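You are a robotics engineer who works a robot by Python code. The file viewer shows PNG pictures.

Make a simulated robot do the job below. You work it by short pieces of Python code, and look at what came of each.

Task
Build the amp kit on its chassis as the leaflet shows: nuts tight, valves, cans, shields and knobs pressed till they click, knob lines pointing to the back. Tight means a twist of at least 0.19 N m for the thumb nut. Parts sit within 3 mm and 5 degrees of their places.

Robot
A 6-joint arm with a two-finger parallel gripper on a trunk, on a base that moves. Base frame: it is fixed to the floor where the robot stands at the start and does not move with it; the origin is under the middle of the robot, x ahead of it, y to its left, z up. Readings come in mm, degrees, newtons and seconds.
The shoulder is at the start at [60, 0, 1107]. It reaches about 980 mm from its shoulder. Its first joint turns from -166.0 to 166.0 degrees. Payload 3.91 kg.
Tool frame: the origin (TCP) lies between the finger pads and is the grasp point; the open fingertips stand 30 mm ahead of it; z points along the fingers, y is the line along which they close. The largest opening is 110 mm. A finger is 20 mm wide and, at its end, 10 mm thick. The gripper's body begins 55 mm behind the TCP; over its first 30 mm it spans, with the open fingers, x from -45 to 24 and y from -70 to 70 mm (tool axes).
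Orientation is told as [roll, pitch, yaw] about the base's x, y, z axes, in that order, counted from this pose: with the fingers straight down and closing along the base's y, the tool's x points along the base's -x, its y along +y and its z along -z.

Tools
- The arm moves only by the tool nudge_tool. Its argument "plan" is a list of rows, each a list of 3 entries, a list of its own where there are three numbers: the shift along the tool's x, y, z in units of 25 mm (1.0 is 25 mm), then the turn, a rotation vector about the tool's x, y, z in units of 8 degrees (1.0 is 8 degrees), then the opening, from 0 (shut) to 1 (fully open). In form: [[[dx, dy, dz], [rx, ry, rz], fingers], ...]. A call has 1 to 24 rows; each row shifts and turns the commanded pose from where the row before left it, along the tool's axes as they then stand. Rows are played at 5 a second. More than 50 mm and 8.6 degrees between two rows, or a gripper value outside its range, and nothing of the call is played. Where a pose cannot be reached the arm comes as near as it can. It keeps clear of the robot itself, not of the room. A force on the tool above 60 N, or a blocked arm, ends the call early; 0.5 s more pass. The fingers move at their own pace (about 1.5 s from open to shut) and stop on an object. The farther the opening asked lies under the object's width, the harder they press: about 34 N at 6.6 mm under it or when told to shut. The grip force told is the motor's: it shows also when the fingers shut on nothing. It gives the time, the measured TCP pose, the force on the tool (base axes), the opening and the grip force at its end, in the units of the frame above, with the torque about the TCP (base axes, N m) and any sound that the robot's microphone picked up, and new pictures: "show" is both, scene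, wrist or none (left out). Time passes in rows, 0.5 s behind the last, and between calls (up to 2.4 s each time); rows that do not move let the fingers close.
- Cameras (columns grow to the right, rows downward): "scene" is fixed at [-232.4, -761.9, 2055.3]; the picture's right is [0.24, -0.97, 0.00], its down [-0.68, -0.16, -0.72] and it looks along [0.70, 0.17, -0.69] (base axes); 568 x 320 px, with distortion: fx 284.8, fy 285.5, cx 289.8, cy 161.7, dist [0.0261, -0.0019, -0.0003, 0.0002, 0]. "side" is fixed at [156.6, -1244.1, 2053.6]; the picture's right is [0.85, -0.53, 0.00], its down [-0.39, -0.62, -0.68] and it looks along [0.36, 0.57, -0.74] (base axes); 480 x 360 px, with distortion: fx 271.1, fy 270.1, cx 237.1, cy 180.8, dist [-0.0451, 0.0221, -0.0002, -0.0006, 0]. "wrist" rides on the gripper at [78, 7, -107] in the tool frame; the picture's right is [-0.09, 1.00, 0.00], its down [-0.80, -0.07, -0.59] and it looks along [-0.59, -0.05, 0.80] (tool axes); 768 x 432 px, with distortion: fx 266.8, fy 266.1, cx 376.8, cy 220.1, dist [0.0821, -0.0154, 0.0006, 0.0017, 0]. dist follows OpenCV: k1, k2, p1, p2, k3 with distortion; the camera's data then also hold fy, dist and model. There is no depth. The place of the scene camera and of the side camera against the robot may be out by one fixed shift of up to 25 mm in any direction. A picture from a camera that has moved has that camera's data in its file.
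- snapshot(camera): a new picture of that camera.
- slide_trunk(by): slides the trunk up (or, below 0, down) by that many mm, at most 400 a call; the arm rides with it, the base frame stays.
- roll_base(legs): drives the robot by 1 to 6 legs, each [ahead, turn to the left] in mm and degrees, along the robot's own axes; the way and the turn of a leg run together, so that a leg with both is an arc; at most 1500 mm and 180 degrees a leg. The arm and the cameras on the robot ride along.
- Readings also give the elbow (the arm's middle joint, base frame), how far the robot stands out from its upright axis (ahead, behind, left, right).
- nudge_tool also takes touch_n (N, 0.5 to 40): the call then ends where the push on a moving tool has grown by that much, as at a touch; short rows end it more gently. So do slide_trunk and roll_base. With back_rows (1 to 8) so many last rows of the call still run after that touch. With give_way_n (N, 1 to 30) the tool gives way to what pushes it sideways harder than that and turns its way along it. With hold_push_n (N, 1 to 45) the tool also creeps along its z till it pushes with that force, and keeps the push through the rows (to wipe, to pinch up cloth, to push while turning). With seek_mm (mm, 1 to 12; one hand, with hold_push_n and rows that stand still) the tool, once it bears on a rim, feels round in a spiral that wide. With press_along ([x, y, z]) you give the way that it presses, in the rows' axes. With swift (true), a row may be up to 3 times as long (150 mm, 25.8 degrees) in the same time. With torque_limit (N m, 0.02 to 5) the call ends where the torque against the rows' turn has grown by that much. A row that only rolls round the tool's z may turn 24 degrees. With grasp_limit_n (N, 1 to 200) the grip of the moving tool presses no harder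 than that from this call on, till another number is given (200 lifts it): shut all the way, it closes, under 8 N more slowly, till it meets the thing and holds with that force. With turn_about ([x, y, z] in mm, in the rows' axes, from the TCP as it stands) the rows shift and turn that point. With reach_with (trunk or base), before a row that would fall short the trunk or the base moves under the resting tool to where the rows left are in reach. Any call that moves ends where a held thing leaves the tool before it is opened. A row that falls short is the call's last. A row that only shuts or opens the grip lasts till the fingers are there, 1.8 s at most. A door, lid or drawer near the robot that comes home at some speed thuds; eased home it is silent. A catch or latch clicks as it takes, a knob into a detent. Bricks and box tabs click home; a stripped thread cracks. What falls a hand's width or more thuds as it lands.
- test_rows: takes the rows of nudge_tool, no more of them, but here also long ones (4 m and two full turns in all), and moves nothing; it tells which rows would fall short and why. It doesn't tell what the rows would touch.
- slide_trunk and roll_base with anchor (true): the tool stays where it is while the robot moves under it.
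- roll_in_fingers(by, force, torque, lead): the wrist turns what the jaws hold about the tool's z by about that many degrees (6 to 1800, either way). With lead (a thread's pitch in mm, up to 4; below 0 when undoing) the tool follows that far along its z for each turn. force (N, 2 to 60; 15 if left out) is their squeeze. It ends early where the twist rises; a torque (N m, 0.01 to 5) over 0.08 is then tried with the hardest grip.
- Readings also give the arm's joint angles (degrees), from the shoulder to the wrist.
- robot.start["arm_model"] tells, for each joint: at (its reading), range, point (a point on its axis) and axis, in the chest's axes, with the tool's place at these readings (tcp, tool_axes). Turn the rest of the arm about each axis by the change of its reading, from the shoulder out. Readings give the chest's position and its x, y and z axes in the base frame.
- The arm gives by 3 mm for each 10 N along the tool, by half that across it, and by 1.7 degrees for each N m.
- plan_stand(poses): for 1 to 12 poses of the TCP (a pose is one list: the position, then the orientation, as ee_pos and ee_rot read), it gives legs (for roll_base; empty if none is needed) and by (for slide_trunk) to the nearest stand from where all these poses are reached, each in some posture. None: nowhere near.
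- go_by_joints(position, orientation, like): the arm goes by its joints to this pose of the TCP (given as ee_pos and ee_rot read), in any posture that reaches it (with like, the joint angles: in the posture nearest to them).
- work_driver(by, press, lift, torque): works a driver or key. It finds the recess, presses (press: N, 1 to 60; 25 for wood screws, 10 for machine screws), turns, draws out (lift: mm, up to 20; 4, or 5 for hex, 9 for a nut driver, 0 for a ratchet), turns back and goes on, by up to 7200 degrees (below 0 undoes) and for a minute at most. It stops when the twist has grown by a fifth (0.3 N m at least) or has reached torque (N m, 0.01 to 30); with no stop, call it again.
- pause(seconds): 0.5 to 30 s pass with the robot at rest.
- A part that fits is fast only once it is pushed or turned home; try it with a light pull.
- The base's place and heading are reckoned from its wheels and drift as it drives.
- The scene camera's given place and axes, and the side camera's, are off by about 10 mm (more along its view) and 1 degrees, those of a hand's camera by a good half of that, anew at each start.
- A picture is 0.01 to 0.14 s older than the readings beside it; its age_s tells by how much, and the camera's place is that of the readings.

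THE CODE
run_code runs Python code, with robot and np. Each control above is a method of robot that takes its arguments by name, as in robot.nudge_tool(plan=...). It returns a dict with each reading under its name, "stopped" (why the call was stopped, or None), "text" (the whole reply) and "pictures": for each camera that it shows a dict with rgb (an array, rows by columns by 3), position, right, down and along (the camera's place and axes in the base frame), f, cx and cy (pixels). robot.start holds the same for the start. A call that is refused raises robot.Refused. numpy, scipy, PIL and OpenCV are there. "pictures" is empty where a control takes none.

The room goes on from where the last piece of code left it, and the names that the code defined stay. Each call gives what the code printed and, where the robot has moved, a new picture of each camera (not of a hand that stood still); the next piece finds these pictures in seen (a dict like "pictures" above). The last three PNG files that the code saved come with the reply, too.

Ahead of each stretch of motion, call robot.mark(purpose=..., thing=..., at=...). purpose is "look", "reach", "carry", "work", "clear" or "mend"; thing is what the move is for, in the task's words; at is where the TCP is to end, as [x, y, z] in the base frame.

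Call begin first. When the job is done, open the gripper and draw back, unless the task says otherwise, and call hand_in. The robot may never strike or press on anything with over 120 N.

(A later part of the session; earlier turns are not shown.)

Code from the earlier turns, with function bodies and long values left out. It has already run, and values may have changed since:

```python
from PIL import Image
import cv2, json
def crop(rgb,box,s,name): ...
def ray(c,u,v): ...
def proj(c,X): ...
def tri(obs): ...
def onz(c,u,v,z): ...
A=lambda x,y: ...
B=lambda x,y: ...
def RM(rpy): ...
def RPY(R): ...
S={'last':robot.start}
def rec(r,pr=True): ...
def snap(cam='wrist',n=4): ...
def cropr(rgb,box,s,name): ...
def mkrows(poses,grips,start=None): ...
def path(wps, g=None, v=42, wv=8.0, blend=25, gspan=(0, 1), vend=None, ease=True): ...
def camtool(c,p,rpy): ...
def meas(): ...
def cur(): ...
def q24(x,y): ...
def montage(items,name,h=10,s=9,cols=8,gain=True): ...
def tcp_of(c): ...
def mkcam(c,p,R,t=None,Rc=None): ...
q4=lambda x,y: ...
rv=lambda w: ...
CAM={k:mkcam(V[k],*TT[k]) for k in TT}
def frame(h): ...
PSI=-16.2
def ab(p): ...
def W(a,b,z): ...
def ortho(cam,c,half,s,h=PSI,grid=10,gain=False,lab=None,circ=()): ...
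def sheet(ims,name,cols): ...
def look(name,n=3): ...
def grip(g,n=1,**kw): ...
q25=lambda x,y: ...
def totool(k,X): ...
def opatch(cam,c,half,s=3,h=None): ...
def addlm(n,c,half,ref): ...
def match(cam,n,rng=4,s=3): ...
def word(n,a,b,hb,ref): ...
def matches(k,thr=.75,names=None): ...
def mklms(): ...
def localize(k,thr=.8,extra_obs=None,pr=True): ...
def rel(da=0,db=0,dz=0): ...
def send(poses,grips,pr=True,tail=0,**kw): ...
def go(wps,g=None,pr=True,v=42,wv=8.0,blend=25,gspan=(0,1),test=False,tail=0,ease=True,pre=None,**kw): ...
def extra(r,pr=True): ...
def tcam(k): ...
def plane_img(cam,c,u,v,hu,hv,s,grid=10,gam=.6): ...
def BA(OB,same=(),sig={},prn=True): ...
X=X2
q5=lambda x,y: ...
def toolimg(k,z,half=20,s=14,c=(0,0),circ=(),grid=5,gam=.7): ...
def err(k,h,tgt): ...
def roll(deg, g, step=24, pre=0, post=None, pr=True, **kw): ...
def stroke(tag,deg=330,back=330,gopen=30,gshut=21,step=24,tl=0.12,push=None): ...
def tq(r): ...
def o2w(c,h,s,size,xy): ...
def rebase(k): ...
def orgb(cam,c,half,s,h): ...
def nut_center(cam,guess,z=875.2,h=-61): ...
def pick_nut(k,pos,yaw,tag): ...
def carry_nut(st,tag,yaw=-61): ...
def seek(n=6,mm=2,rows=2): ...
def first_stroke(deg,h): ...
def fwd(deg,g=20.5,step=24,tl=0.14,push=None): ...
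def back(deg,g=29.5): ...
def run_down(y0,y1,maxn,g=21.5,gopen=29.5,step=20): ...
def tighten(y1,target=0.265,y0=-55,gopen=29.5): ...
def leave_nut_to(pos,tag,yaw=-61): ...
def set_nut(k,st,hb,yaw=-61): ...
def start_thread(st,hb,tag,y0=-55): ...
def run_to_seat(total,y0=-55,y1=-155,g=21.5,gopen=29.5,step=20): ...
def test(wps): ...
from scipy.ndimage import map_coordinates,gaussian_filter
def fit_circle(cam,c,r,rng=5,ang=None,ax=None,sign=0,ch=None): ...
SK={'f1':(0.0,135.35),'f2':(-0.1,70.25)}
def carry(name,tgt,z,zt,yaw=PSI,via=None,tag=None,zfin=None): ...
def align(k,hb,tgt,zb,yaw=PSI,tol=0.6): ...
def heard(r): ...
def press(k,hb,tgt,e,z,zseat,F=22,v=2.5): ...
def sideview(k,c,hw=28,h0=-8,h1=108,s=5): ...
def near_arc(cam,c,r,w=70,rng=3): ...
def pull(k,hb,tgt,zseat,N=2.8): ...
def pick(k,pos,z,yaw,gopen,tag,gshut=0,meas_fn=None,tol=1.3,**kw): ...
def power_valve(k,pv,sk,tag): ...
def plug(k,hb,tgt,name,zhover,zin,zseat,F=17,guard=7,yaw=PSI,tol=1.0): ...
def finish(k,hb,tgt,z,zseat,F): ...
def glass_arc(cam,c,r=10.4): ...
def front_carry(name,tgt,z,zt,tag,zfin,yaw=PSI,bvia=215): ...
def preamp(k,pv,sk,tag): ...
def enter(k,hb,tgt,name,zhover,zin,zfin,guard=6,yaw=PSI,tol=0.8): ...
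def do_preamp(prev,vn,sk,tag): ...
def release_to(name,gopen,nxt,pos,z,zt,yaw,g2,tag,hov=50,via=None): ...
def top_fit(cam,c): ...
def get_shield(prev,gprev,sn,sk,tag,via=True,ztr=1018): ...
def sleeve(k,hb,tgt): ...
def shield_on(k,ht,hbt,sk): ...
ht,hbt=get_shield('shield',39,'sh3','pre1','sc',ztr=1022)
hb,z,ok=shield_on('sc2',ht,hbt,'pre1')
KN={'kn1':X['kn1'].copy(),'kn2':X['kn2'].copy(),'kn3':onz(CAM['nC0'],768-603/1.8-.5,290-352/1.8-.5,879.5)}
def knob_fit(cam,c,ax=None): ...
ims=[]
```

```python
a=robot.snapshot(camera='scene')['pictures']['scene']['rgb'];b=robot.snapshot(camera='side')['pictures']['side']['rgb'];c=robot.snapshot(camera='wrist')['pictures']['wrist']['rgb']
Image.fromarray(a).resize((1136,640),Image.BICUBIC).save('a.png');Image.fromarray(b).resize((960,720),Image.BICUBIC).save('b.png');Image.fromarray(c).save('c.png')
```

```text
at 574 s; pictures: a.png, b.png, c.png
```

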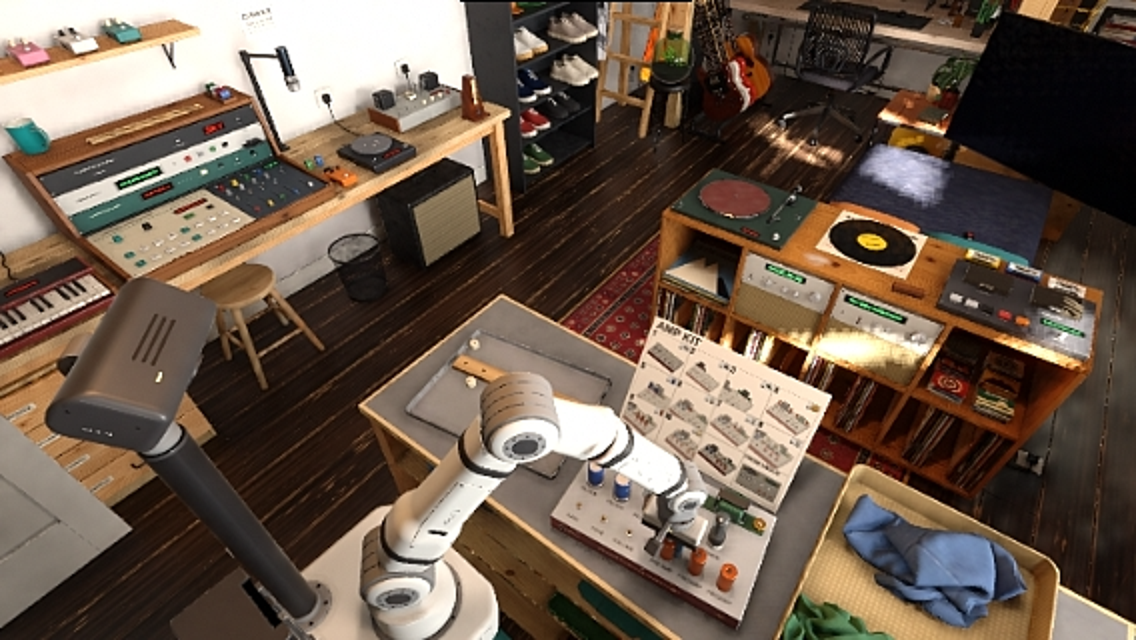

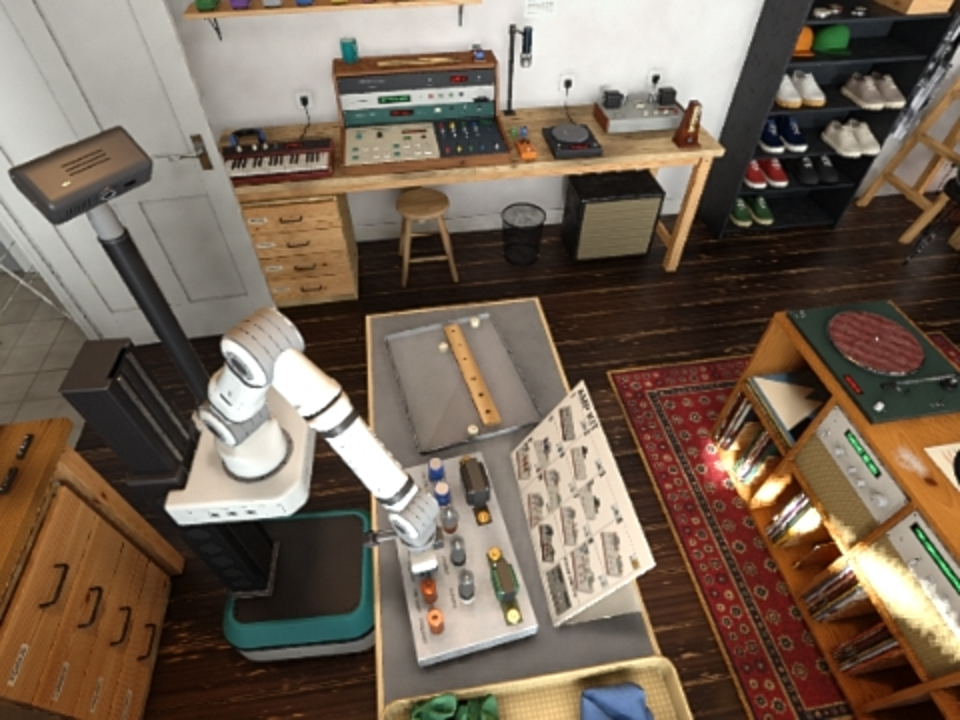

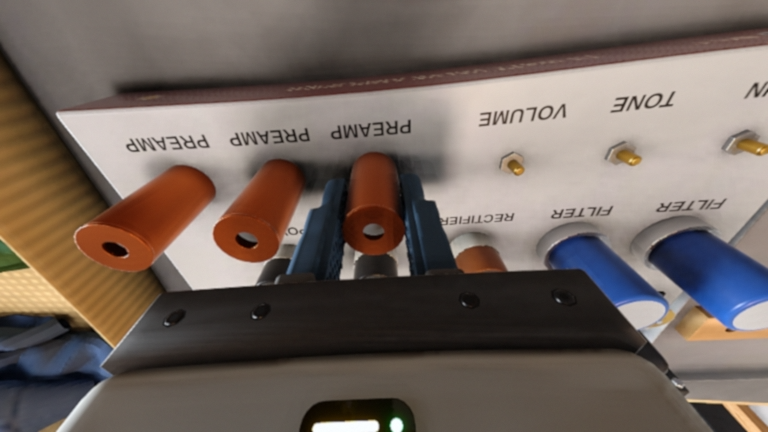

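```python
SK['k1']=(-72.1,135.6);SK['k2']=(-72.1,75.7);SK['k3']=(-72.1,15.6)
ims=[]
for n,c in KN.items():
    sc=[]
    for k,cam in CAM.items():
        if 'tcp' not in cam: continue
        try:
            uv=proj(cam,c[None])[0]
        except Exception as e: continue
        pos=cam['position'] if 'position' in cam else None
        d=c-pos
        if d@cam['along']>0 and 40<uv[0]<728 and 30<uv[1]<270: sc.append((np.linalg.norm(d),k))
    sc.sort();print(n,sc[:6])
    for d,k in sc[:2]:
        ims.append(ortho(CAM[k],np.r_[c[:2],878],50,4,h=-13.5,lab=n+' '+k,circ=[13]))
sheet(ims,'a.png',2)
```

```text
kn1 [(np.float64(148.9258423150187), 'n2'), (np.float64(149.19194107002883), 'n1'), (np.float64(154.62977836425966), 'u1o'), (np.float64(155.0163412361027), 'u1'), (np.float64(164.63429795023924), 'n0'), (np.float64(183.06345061701364), 'w1o')]
kn2 [(np.float64(168.711497743917), 'r1'), (np.float64(168.93765800839722), 'r1o'), (np.float64(169.65425790826777), 'q1o'), (np.float64(170.19463751690955), 'q1'), (np.float64(180.0328484175866), 'p1'), (np.float64(182.1205703717307), 'p1o')]
kn3 [(np.float64(124.72846333149843), 'nC1'), (np.float64(159.3044630406004), 'nC0'), (np.float64(168.29625588451123), 'nA1'), (np.float64(186.37403895288546), 'sc1'), (np.float64(186.4776807104823), 'sc1o'), (np.float64(220.20727267074466), 'r1')]
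at 574 s; pictures: a.png
```

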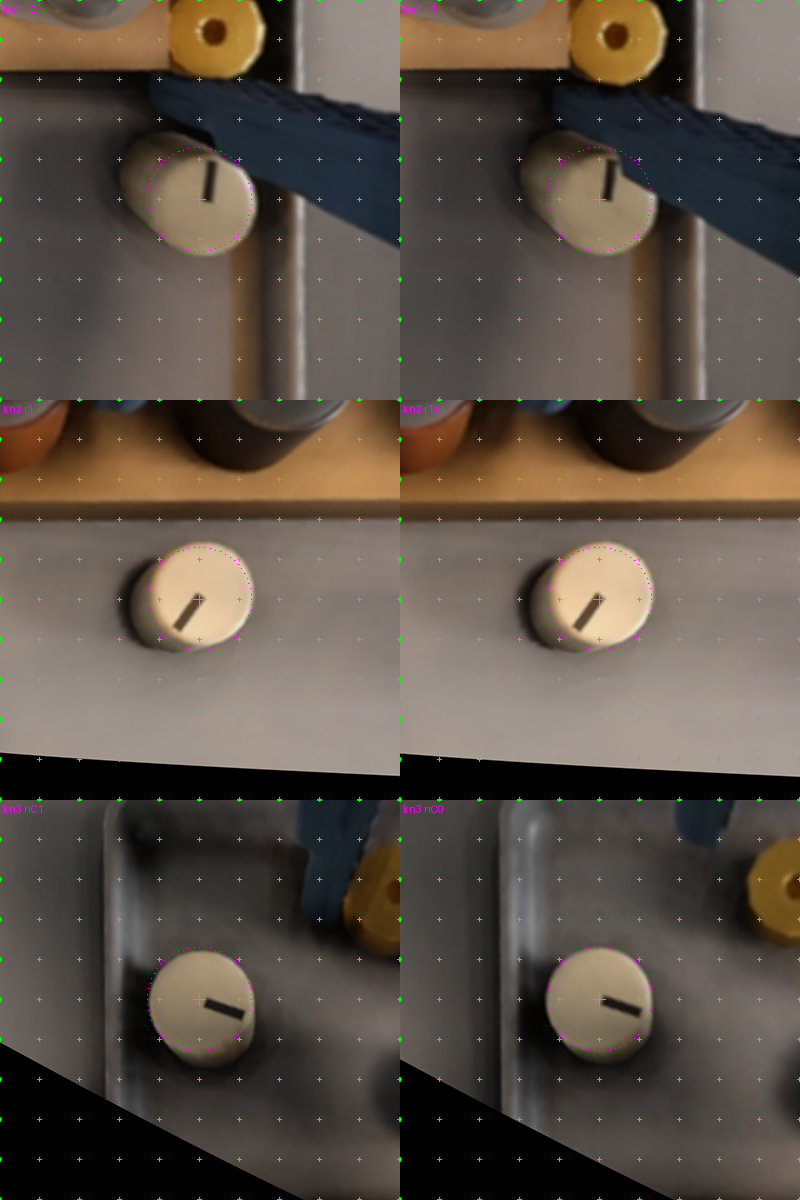

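```python
print({k:ab(v) for k,v in KN.items()})
ZK=896.8
c=release_to('shield',39,'knob',KN['kn1'],ZK,1020,-104,35,'ka0',hov=36,via=[(W(-72,175,1020),[0,0,-75])])
print('released at',ab(CAM['ka0r']['tcp'][0]))
f=knob_fit(c,KN['kn1']);print(f,c['tcp'][0],RPY(c['tcp'][1]))
sheet([ortho(c,np.r_[f[0][:2],879.5],45,6,h=-13.5,circ=[f[1]])],'a.png',1)
```

```text
{'kn1': array([122.36, 268.92, 879.54]), 'kn2': array([113.41, 583.15, 879.58]), 'kn3': array([234.19, 663.9 , 879.5 ])}
t 574.6 pos [ 331.  -802.2  968.2] rot [  0.    0.1 -16.2] F [-0.4, -0.6, 1.0] T [0.0, 0.0, -0.01] grip 39.3 0.1 stopped None
   >> ['mean force: [-0.31, 1.37, -0.72]', "joints allow a turn about the tool's z of: [220.0, -120.0]"]
t 578.5 pos [ 613.1 -530.9  932.9] rot [  -0.1    0.  -103.7] F [0.6, -0.9, 0.1] T [0.04, 0.01, 0.01] grip 35.3 0.0 stopped None
   M-C [ 0.23 -0.73  0.1 ] [0.02 0.1  0.3 ] M ab [122.78 268.28 932.9 ]
   >> ["joints allow a turn about the tool's z of: [80.0, -250.0]"]
released at [-71.57 -70.61 969.3 ]
(array([ 612.43, -530.18,  879.54]), np.float64(12.964120511929101), np.float64(335.0), np.float64(339.0872418665432), np.float64(-0.4897359103155662)) [ 613.82 -530.73  932.78] [  -0.01    0.03 -103.75]
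at 578 s; pictures: scene, wrist, side, a.png
```

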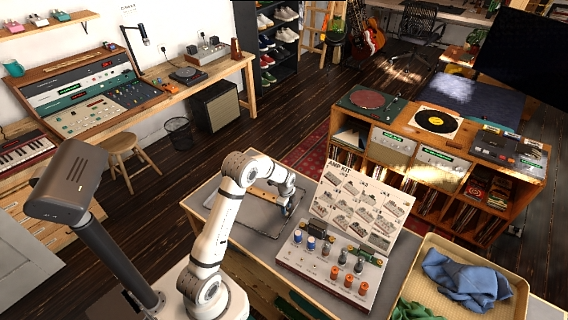

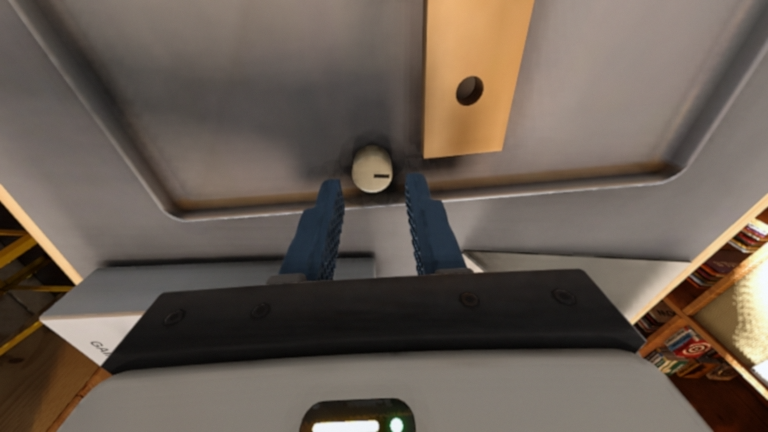

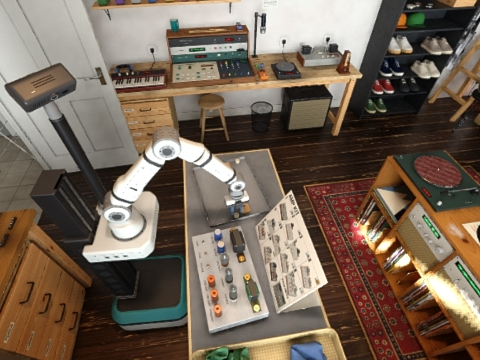

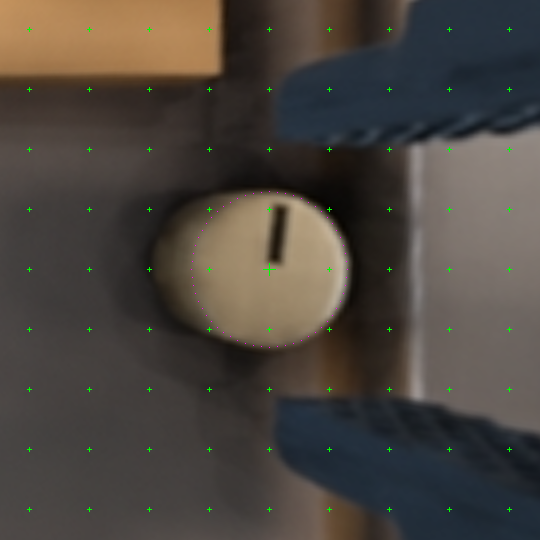

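```python
pos=f[0]
c=pick('ka0',pos,ZK,-104,35,'ka1',meas_fn=lambda c:knob_fit(c,pos)[0],tol=1.5,grasp_limit_n=30)
fw=knob_fit(c,pos);print('world',fw)
zt=c['tcp'][0][2]-879.5
ft=knob_fit(tcam('ka1'),[0,0,zt]);print('tool',ft,zt)
def line_head(k,ang):
    R=CAM[k]['tcp'][1];d=R@np.array([np.cos(np.radians(ang)),np.sin(np.radians(ang)),0]);return np.degrees(np.arctan2(d[1],d[0]))
print(line_head('ka1',ft[3]))
sheet([toolimg('ka1',zt,22,10,circ=[13]),toolimg('ka1',zt+16.7,22,10,circ=[13])],'a.png',2)
```

```text
off before closing [ 0.76 -1.79  0.  ] z 896.5133103078064
t 581.1 pos [ 613.7 -530.3  896.9] rot [   0.1    0.1 -104.1] F [-1.3, 0.5, 0.3] T [-0.02, -0.01, -0.01] grip 25.0 29.3 stopped None
   >> ['mean force: [-0.08, -0.07, 0.15]', "joints allow a turn about the tool's z of: [80.0, -250.0]"]
world (array([ 612.89, -530.97,  879.54]), np.float64(12.245819140630871), np.float64(343.5), np.float64(339.27041376602256), np.float64(0.32978702336282306))
tool (array([ 0.52,  0.02, 17.14]), np.float64(12.262445434924834), np.float64(92.5), np.float64(96.47513079310059), np.float64(-0.2976438162399597)) 17.140541945523296
-20.737689005202828
at 581 s; pictures: scene, wrist, side, a.png
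```

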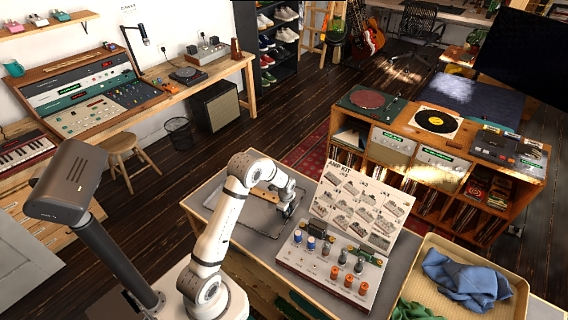

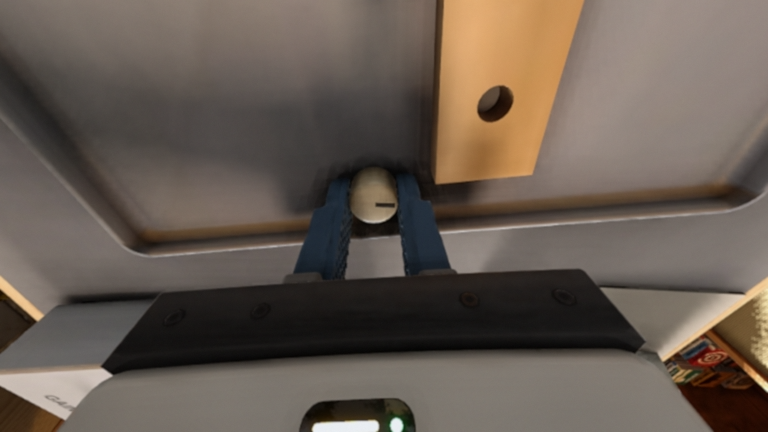

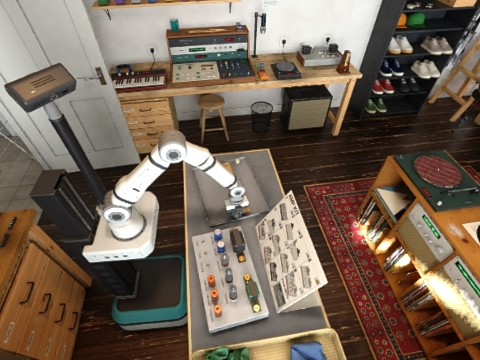

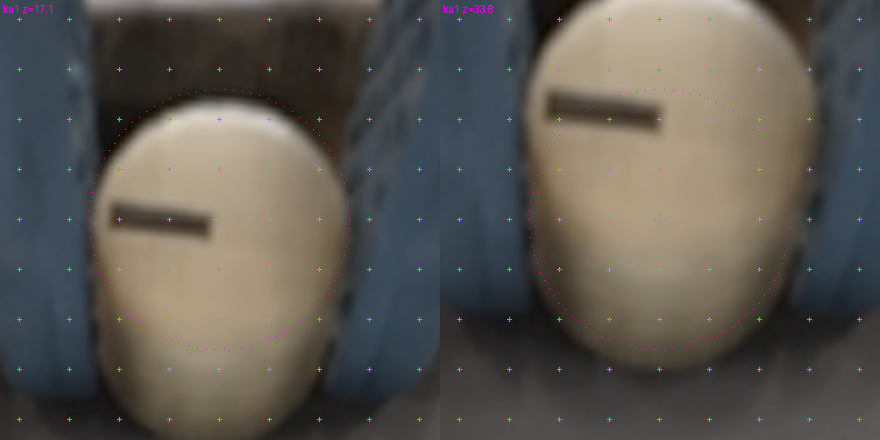

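```python
def knob_carry(sk,yaw,zt_tool,tag,zt=998,via=(-60,215),zend=996):
    p=S['C'][0];tg=W(*SK[sk],zend)
    robot.mark(purpose='carry',thing='knob',at=W(*SK[sk],914.3+zt_tool+16.7).tolist())
    y0=S['yaw'];wp=[(np.r_[p[:2],min(zt,960)],None),(W(*via,zt),[0,0,yaw]),(tg,None)]
    r=go(wp,blend=25);look(tag);return localize(tag)
def knob_hand(k,zt):
    c=tcam(k)
    a=fit_circle(c,[1,0,zt],13.1,rng=3,ang=np.arange(115,246,4.),ch=[1,1,1]);b=fit_circle(c,[1,0,zt+16.7],13.1,rng=3,ang=np.arange(-65,66,4.))
    l=knob_fit(c,[1,0,zt]);print('top',a,'far edge',a[0][0]-a[1]);print('bottom',b,'near edge',b[0][0]+b[1]);print('line',l[3],line_head(k,l[3]))
    return a,b,l
yawp=-104+PSI+20.8
knob_carry('k1',yawp,zt,'ka2')
a,b,l=knob_hand('ka2',zt)
sheet([toolimg('ka2',zt,22,10,circ=[13.1]),toolimg('ka2',zt+16.7,22,10,circ=[13.1]),ortho(CAM['ka2'],W(*SK['k1'],914.3),22,10,grid=5,circ=[3,5.5]),ortho(CAM['ka2'],W(*SK['k1'],925),22,10,grid=5,circ=[3])],'a.png',2)
```

```text
t 583.7 pos [ 386.1 -599.4  993.5] rot [  0.   -0.5 -99.6] F [0.8, -0.1, 0.9] T [0.04, -0.01, 0.0] grip 24.8 30.1 stopped None
   M-C [-2.84  4.54 -2.5 ] [-0.49  0.08 -0.2 ] M ab [-76.1  139.16 993.5 ]
   >> ["joints allow a turn about the tool's z of: [110.0, -230.0]"]
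loc ka2 2 lm ['FIL1L', 'FIL1R'] dx [ 0.12  0.84 -0.28  0.04  0.    0.03] rms px 0.05 
   TCP ab [-76.09 138.53 993.17] [  0.12  -0.34 -99.46]  C ab [-72.1 135.6 996. ]
top (array([ 2.66,  0.28, 17.14]), np.float64(13.9478223859106), np.float64(8.43028268164571)) far edge -11.290512991708031
bottom (array([ 1.65, -0.02, 33.84]), np.float64(13.004816035310002), np.float64(5.597228900753345)) near edge 14.652112152765142
line 96.56625532357438 -16.02930074105574
at 584 s; pictures: scene, wrist, side, a.png
```

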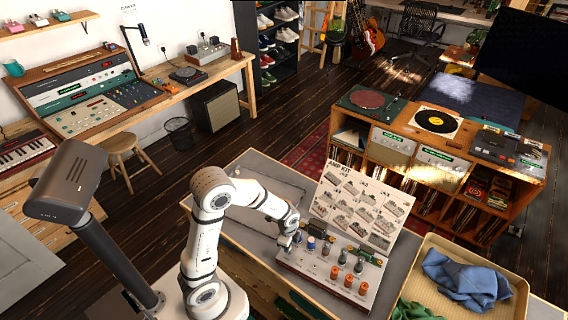

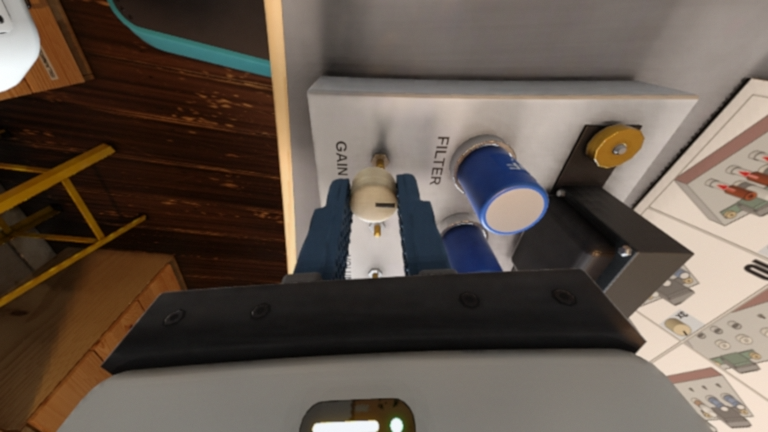

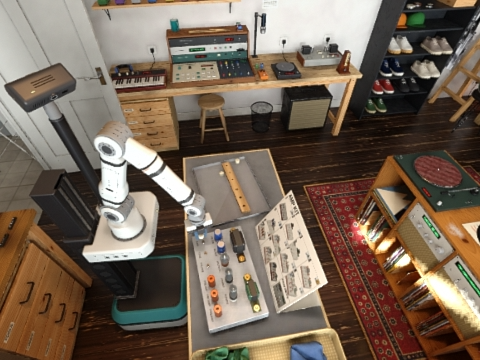

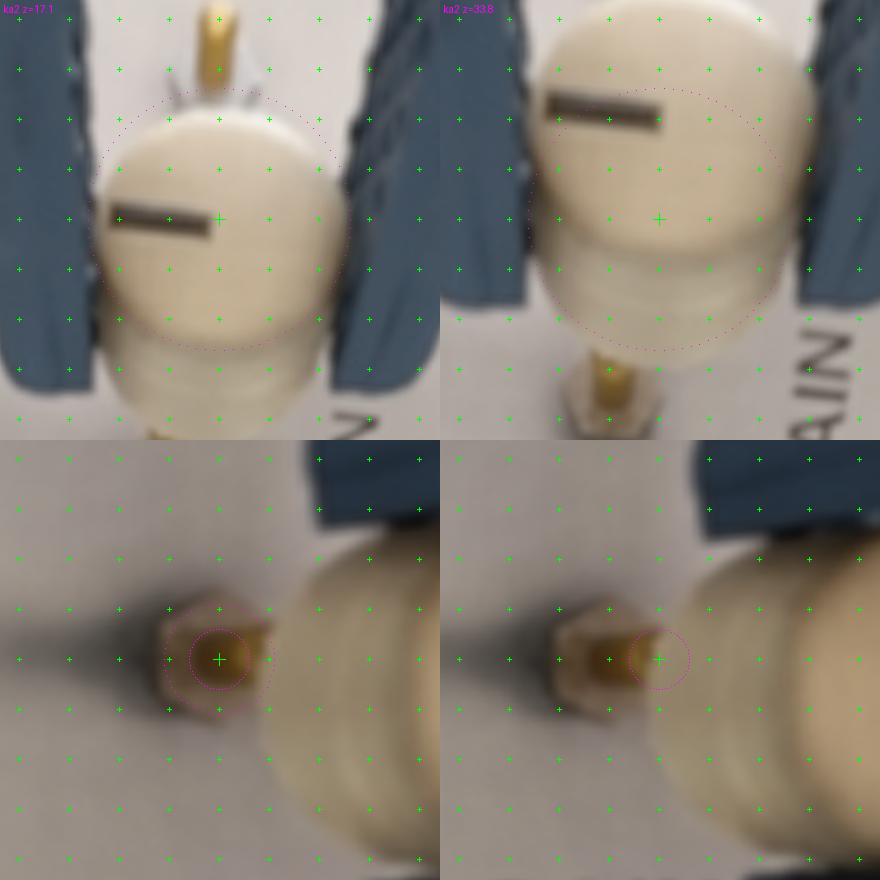

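```python
hb=np.array([1.65,0.05,33.8]);yawp=-99.6
r,z=enter('ka2',hb,SK['k1'],'knob',929,920,914.3,guard=6,yaw=yawp,tol=0.6)
print(r['text'])
```

```text
tilt [ -0.27   0.13 -99.59]
   part at [-70.92 135.96 930.44] err [-1.18 -0.36]
   part at [-71.71 135.68 930.55] err [-0.39 -0.08]
   part at [-71.47 135.51 919.31] err [-0.63  0.09]
   entry F [-0.2, 0.5, -0.1] None []
time: 586.3
ee_pos: [388.8, -605.6, 953.8]
ee_rot: [-0.4, 0.1, -99.7]
contact_force: [-0.2, 0.5, -0.1]
ft_torque: [0.06, 0.03, 0.05]
grip_width: 24.8
finger_force: 30.2
joint angles: [16.3, 19.1, 0.0, 134.4, 0.0, 26.8, 57.6]
elbow: [240.4, -474.0, 1472.7]
joints allow a turn about the tool's z of: [110.0, -230.0]
trunk travel left (down, up): [-532.0, 78.0]
robot x, y, heading: [65.2, -336.4, -25.6]
stands out: [471.0, 260.0, 263.0, 263.0]
chest position: [63.8, -335.5, 1107.0]
chest axes: [[0.9008, -0.4342, -0.0001], [0.4342, 0.9008, 0.0], [0.0001, 0.0, 1.0]]
at 586 s; pictures: scene, wrist, side
```

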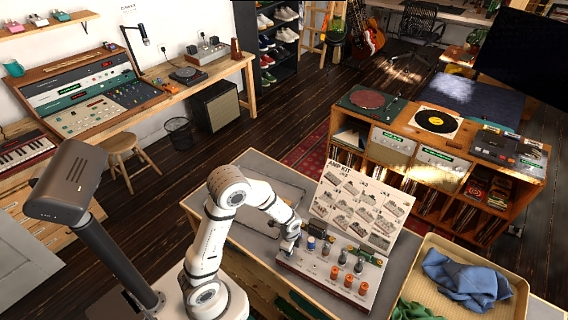

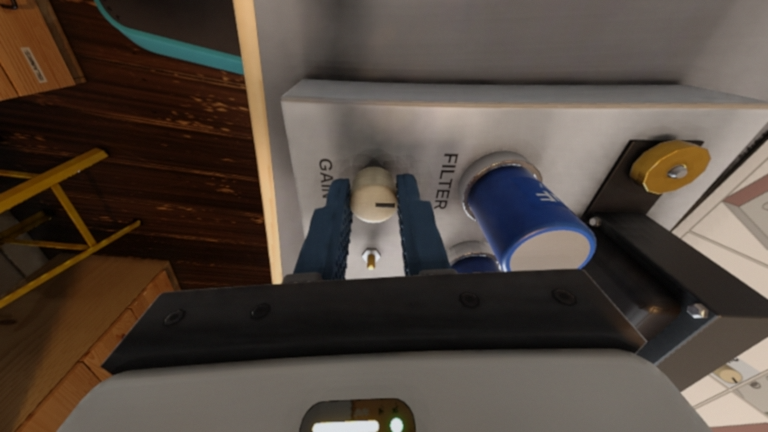

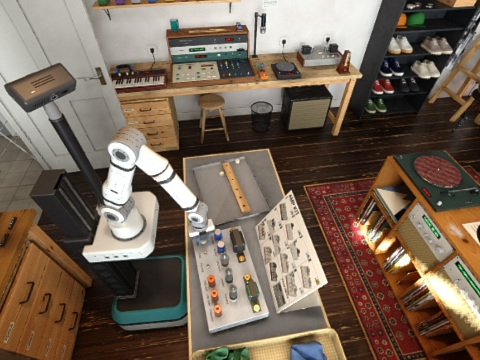

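```python
r,z=press('ka2',hb,SK['k1'],np.array([-0.3,0]),z,914.3,F=14)
print(z, heard(r))
a,b,l=knob_hand('ka2b',zt)
```

```text
press: F [-1.1, 3.1, 19.2] T [0.08, 0.03, 0.04] ['heard: snap'] None
   part at [-71.97 135.91 915.92] err [-0.13 -0.31]
915.9189640418315 ['heard: snap']
top (array([ 1.98,  0.06, 17.14]), np.float64(13.212383053480455), np.float64(11.954710507211395)) far edge -11.228022043028329
bottom (array([ 2.13,  0.2 , 33.84]), np.float64(12.686323527375794), np.float64(6.452424323895777)) near edge 14.82041869589489
line 96.84147525473045 -16.262008291708515
at 588 s; pictures: scene, wrist, side
```

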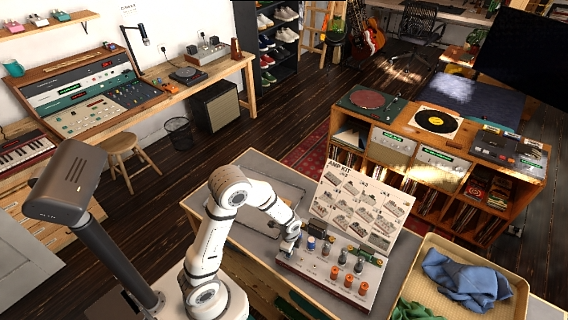

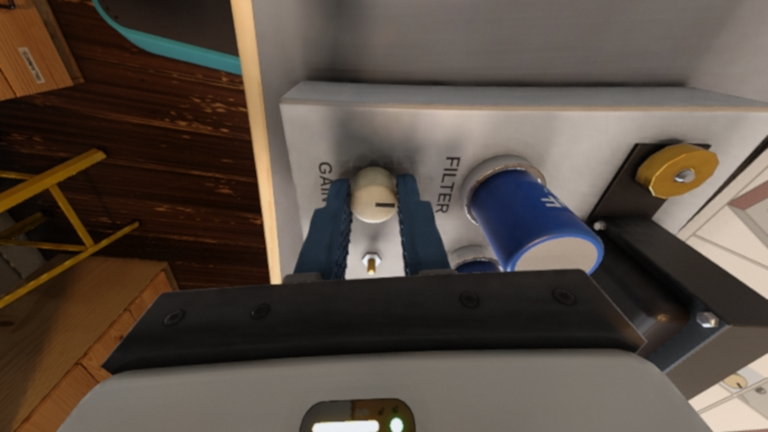

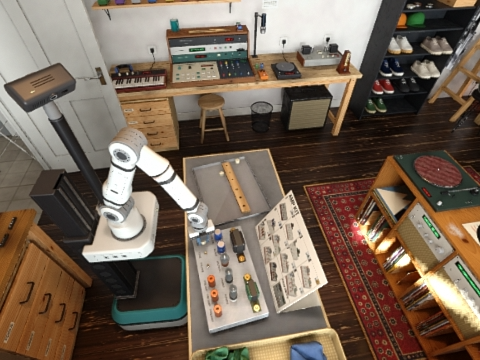

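```python
ZKS=z
r,dz=pull('ka2',hb,SK['k1'],z,N=1.8);print(dz,heard(r))
```

```text
part at [-71.94 135.89 915.86] err [-0.16 -0.29]
pull: up 8.2 ['mean force: [-0.34, 4.65, -4.69]'] rose -0.1
-0.06249631509399478 []
at 589 s; pictures: scene, wrist, side
```

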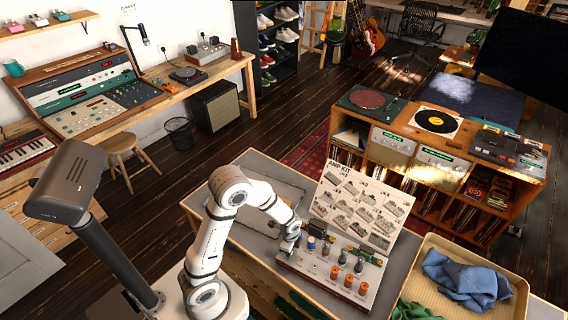

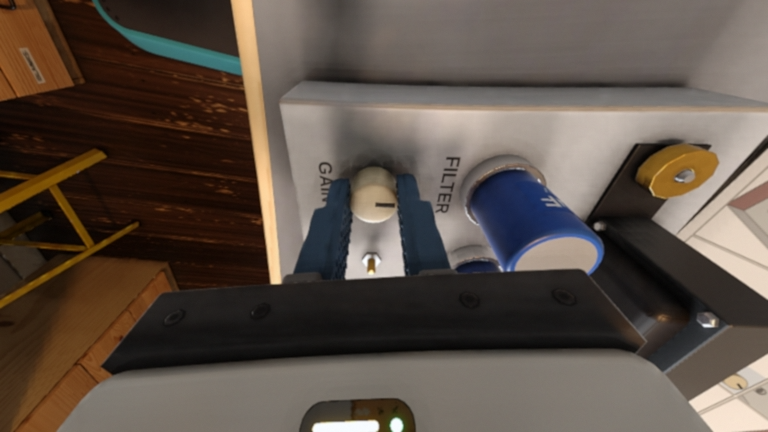

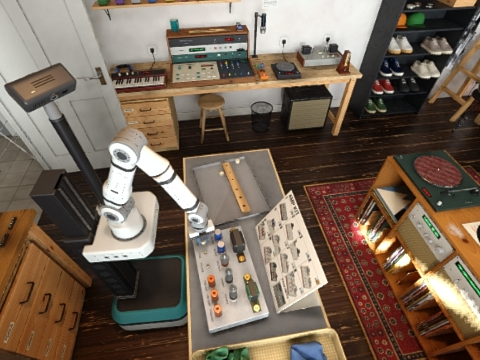

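```python
print(robot.test_rows(plan=mkrows([(np.r_[KN['kn3'][:2],1000],RM([0,0,-105])),(np.r_[KN['kn3'][:2],ZK],RM([0,0,-105]))],[.3,.3]))['text'])
c=release_to('knob',35,'knob',KN['kn3'],ZK,1000,-105,35,'kb0',hov=36,via=[(W(-50,210,1005),None)])
fr=knob_fit(CAM['kb0r'],W(*SK['k1'],932.6));print('released knob',ab(fr[0]),fr[1:])
f=knob_fit(c,KN['kn3']);print(f,c['tcp'][0],RPY(c['tcp'][1]))
sheet([ortho(c,np.r_[f[0][:2],879.5],45,6,h=-13.5,circ=[f[1]])],'a.png',1)
```

```text
every row is in reach
t 590.2 pos [ 389.4 -605.3  950.8] rot [ -0.1   0.2 -99.5] F [0.0, 0.2, -0.6] T [-0.03, -0.05, 0.03] grip 35.0 0.1 stopped None
   >> ['mean force: [-0.39, 0.0, 0.52]', "joints allow a turn about the tool's z of: [110.0, -230.0]"]
t 594.5 pos [ 833.3 -185.8  934. ] rot [   0.1    0.  -105.2] F [-0.4, -0.7, 1.4] T [0.04, 0.01, 0.0] grip 35.0 0.0 stopped None
   M-C [ 2.84 -3.74  1.2 ] [-0.03 -0.1  -0.2 ] M ab [237.96 661.11 934.  ]
   >> ["joints allow a turn about the tool's z of: [50.0, -290.0]"]
released knob [-71.96 134.83 932.6 ] (np.float64(12.110426262519056), np.float64(347.0), np.float64(343.06602570513166), np.float64(0.320495227393931))
(array([ 828.46, -183.68,  879.5 ]), np.float64(12.665798733675244), np.float64(237.49999999999997), np.float64(236.45061689149014), np.float64(0.13346777203209617)) [ 832.42 -187.04  934.21] [   0.08   -0.03 -105.18]
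at 594 s; pictures: scene, wrist, side, a.png
```

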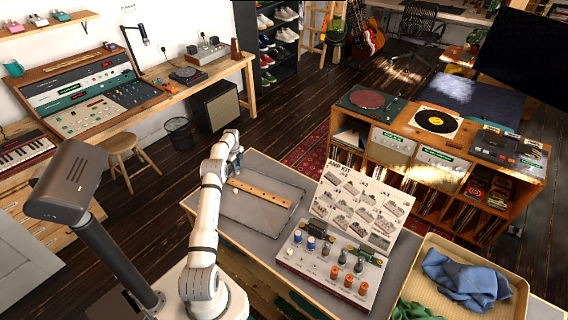

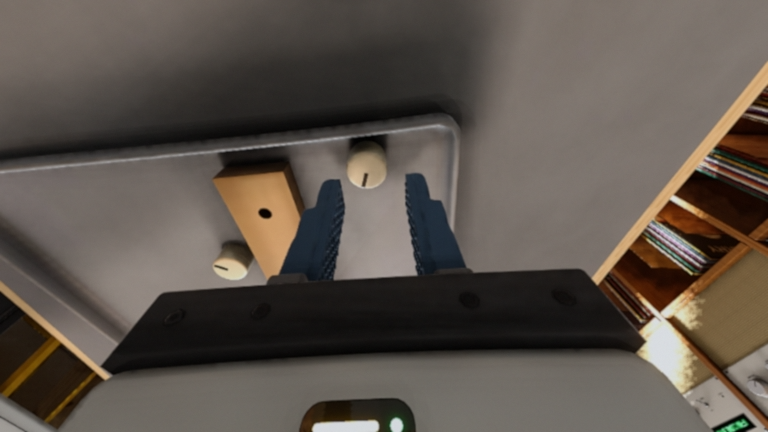

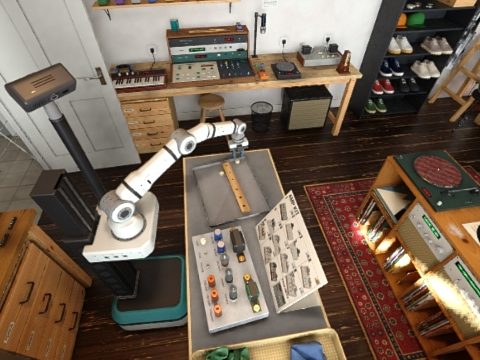

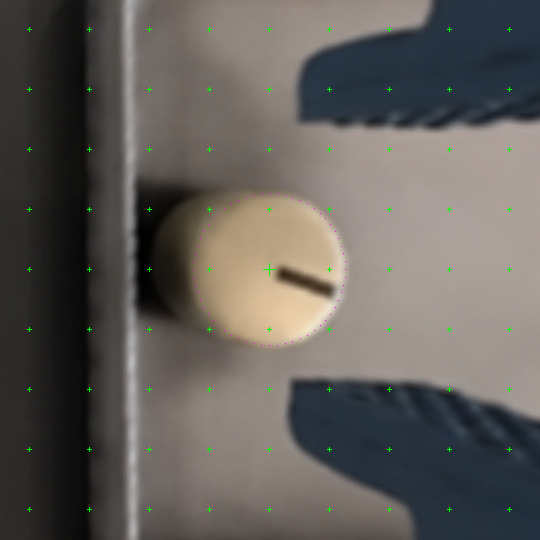

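```python
def knob_c(cam,c):
    d=cam['position']-c;h=np.degrees(np.arctan2(d[1],d[0]));u=np.array([np.cos(np.radians(h)),np.sin(np.radians(h)),0]);v=np.array([-u[1],u[0],0])
    a=fit_circle(cam,np.r_[c[:2],879.5],13,rng=3.5,ang=h+np.arange(100,261,4.),ch=[1,1,1]);b=fit_circle(cam,np.r_[c[:2],862.8],13,rng=3.5,ang=h+np.arange(-60,61,4.),ch=[1,1,1])
    x=((a[0]-c)@u-a[1]+(b[0]-c)@u+b[1])/2;y=(a[0]-c)@v;w=(b[0]-c)@u+b[1]-((a[0]-c)@u-a[1]);print('   knob length',round(w,2),'x,y',round(x,2),round(y,2))
    if abs(w-26)>1.5: x=(a[0]-c)@u-a[1]+13
    return np.r_[(c+x*u+y*v)[:2],879.5]
print(knob_c(CAM['ka0'],KN['kn1']),knob_c(CAM['ka1o'],KN['kn1']))
pos=knob_c(c,f[0]);print(pos)
c=pick('kb0',pos,ZK,-115,35,'kb1',meas_fn=lambda c:knob_c(c,pos),tol=2.0,grasp_limit_n=30)
zt=c['tcp'][0][2]-879.5
a,b,l=knob_hand('kb1',zt);print(zt,RPY(c['tcp'][1]))
sheet([toolimg('kb1',zt,22,10,circ=[13]),toolimg('kb1',zt+16.7,22,10,circ=[13])],'a.png',2)
```

```text
knob length 19.35 x,y -3.62 0.39
   knob length 22.77 x,y -2.16 0.59
[ 612.4  -530.31  879.5 ] [ 612.14 -530.5   879.5 ]
   knob length 26.54 x,y 0.52 0.06
[ 828.63 -183.18  879.5 ]
   knob length 26.49 x,y 0.37 -1.03
   off before closing [-0.24 -0.14  0.  ] z 897.2368137403896
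t 596.4 pos [ 829.  -182.5  897.9] rot [   0.     0.  -114.9] F [0.2, 0.4, 0.2] T [-0.02, -0.04, -0.01] grip 25.2 27.1 stopped None
   >> ['mean force: [0.19, 0.02, 0.27]', "joints allow a turn about the tool's z of: [40.0, -300.0]"]
top (array([ 0.08, -0.05, 18.11]), np.float64(13.2590322955473), np.float64(9.624027254043083)) far edge -13.175764380106942
bottom (array([ 1.94, -2.7 , 34.81]), np.float64(12.948150775008628), np.float64(6.984068707007374)) near edge 14.892003452854775
line 188.08794557186886 -122.84043039751948
18.110656706119926 [   0.13    0.05 -114.75]
at 596 s; pictures: scene, wrist, side, a.png
```

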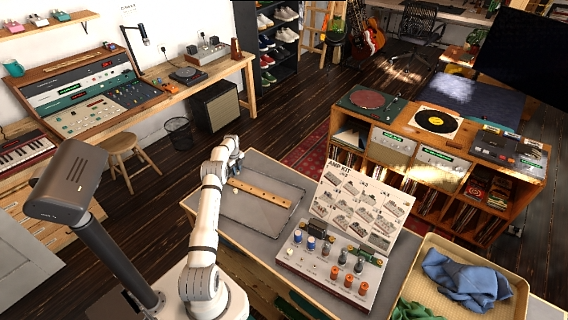

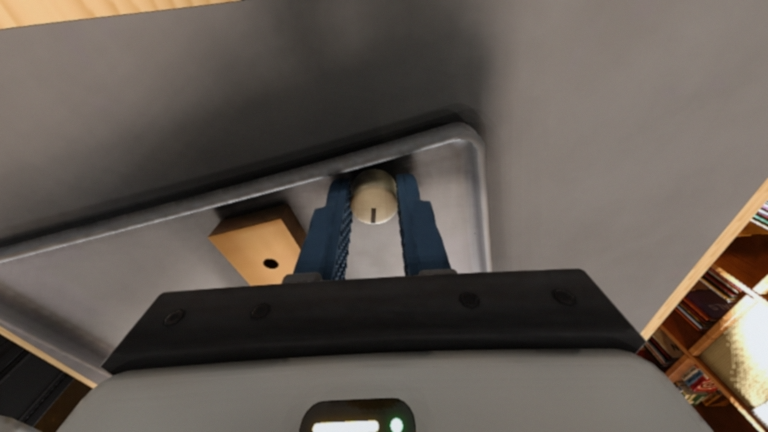

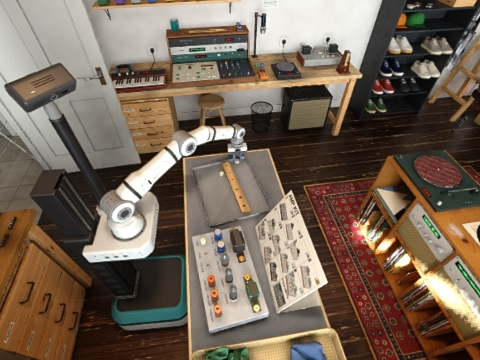

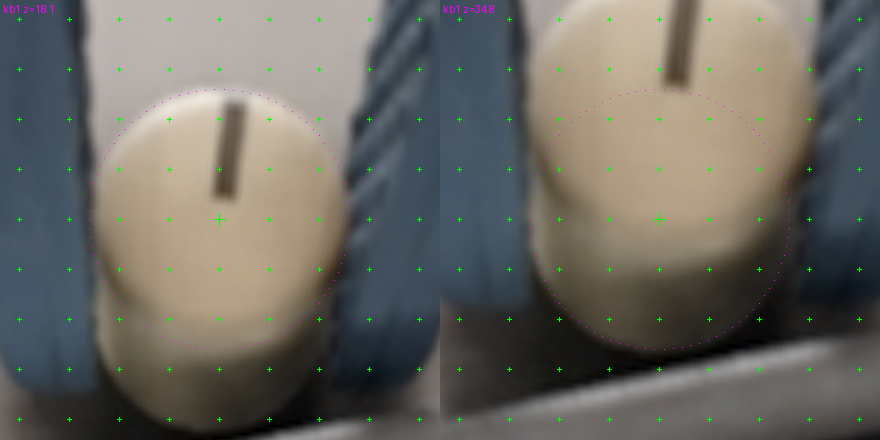

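```python
yawp=-7.9
knob_carry('k3',yawp,zt,'kb2',zt=1002,via=(-75,205),zend=998)
a,b,l=knob_hand('kb2',zt)
sheet([toolimg('kb2',zt,22,10,circ=[13.1]),toolimg('kb2',zt+16.7,22,10,circ=[13.1]),ortho(CAM['kb2'],W(*SK['k3'],914.3),22,10,grid=5,circ=[3,5.5]),ortho(CAM['kb2'],W(*SK['k1'],932.6),22,10,grid=5,circ=[13])],'a.png',2)
```

```text
t 601.1 pos [ 354.3 -714.8  998.1] rot [ 0.   0.2 -8.1] F [0.3, -0.3, 0.5] T [0.02, 0.02, -0.01] grip 25.2 27.2 stopped None
   M-C [-1.16  4.37  0.1 ] [ 0.03  0.2  -0.2 ] M ab [-74.44  19.47 998.1 ]
   >> ["joints allow a turn about the tool's z of: [220.0, -120.0]"]
loc kb2 14 lm ['FIL1L', 'FIL1R', 'FIL2L', 'POW1L', 'POW2R', 'PRE1L', 'PRE1R', 'PRE2L', 'PRE2R', 'PRE3L', 'TONEL', 'TONER', 'VOLL', 'VOLR'] dx [-0.22  0.79  0.18 -0.01  0.04 -0.06] rms px 0.04 
   TCP ab [-74.05  19.19 998.35] [ 0.15  0.3  -7.99]  C ab [-72.1  15.6 998. ]
top (array([-0.07,  3.61, 18.11]), np.float64(13.109497685697374), np.float64(3.177674726786666)) far edge -13.176402052643159
bottom (array([-0.02, -0.16, 34.81]), np.float64(12.839148122831265), np.float64(8.093311470266404)) near edge 12.820233476540604
line 186.1911778762881 -14.179823963531245
at 601 s; pictures: scene, wrist, side, a.png
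```

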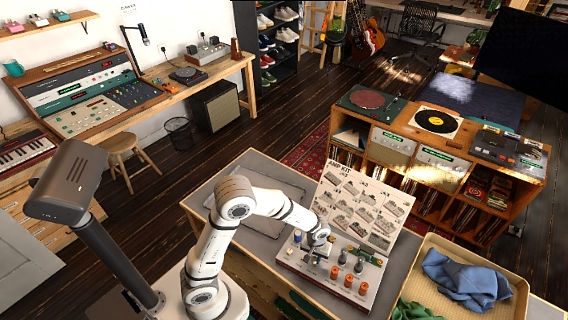

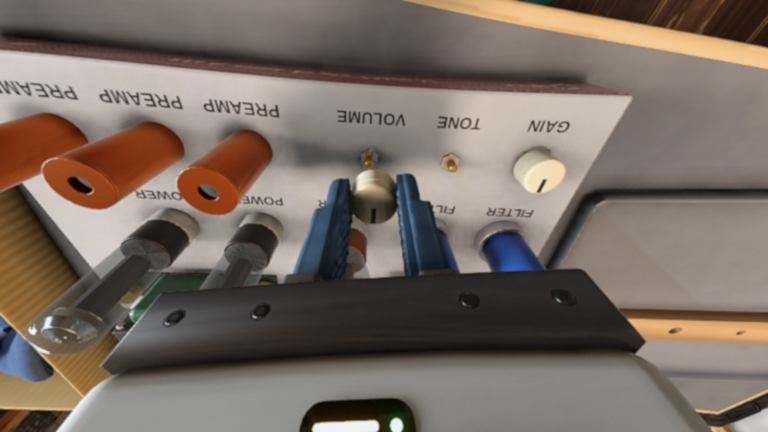

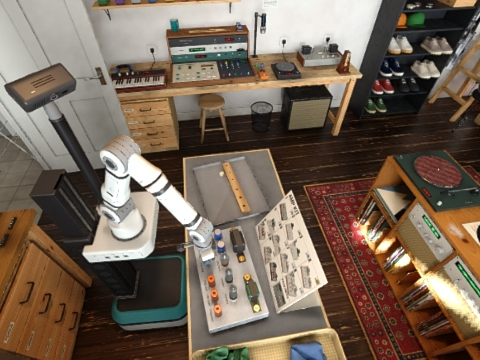

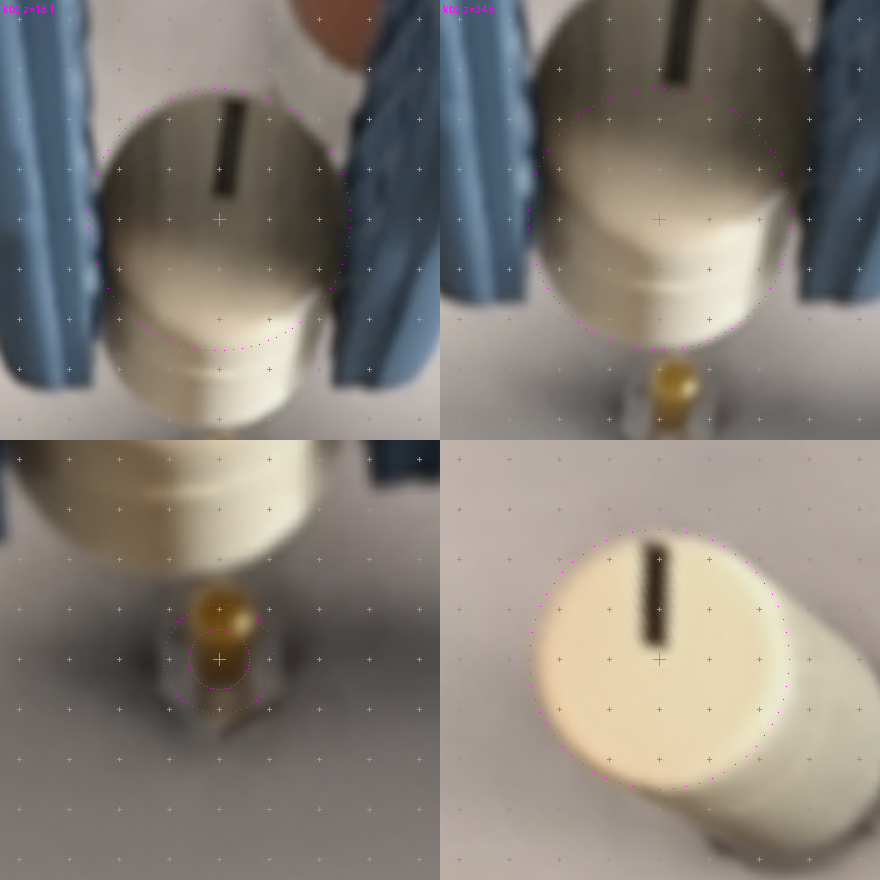

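```python
hb=np.array([-0.1,-0.1,34.8]);yawp=-8.6
r,z=enter('kb2',hb,SK['k3'],'knob',929,920,915.9,guard=6,yaw=yawp,tol=0.8)
print(RPY(CAM['kb2i']['tcp'][1]))
if not r['stopped'] and z<922.5:
    e=np.array(SK['k3'])-ab(CAM['kb2i']['tcp'][0]+CAM['kb2i']['tcp'][1]@hb)[:2]
    r,z=press('kb2',hb,SK['k3'],e*.5,z,915.9,F=17)
    if heard(r):
        r,dz=pull('kb2',hb,SK['k3'],z,N=1.2);print(dz,heard(r))
        a,b,l=knob_hand('kb2p',zt)
        sheet([ortho(CAM['kb2p'],W(*SK['k3'],932.6),22,12,grid=5,circ=[13])],'a.png',1)
```

```text
tilt [-0.05 -0.23 -8.56]
   part at [-72.29  14.25 927.37] err [0.19 1.35]
   part at [-71.64  15.45 927.2 ] err [-0.46  0.15]
   part at [-72.1   15.5  925.26] err [-0.   0.1]
   entry F [-1.7, -0.3, -0.9] stopped in row 3: the force on the tool changed by as much as was asked; the commanded pose now lies on the row's line, as far along as the tool got []
[-0.05 -0.21 -8.55]
at 604 s; pictures: scene, wrist, side
```

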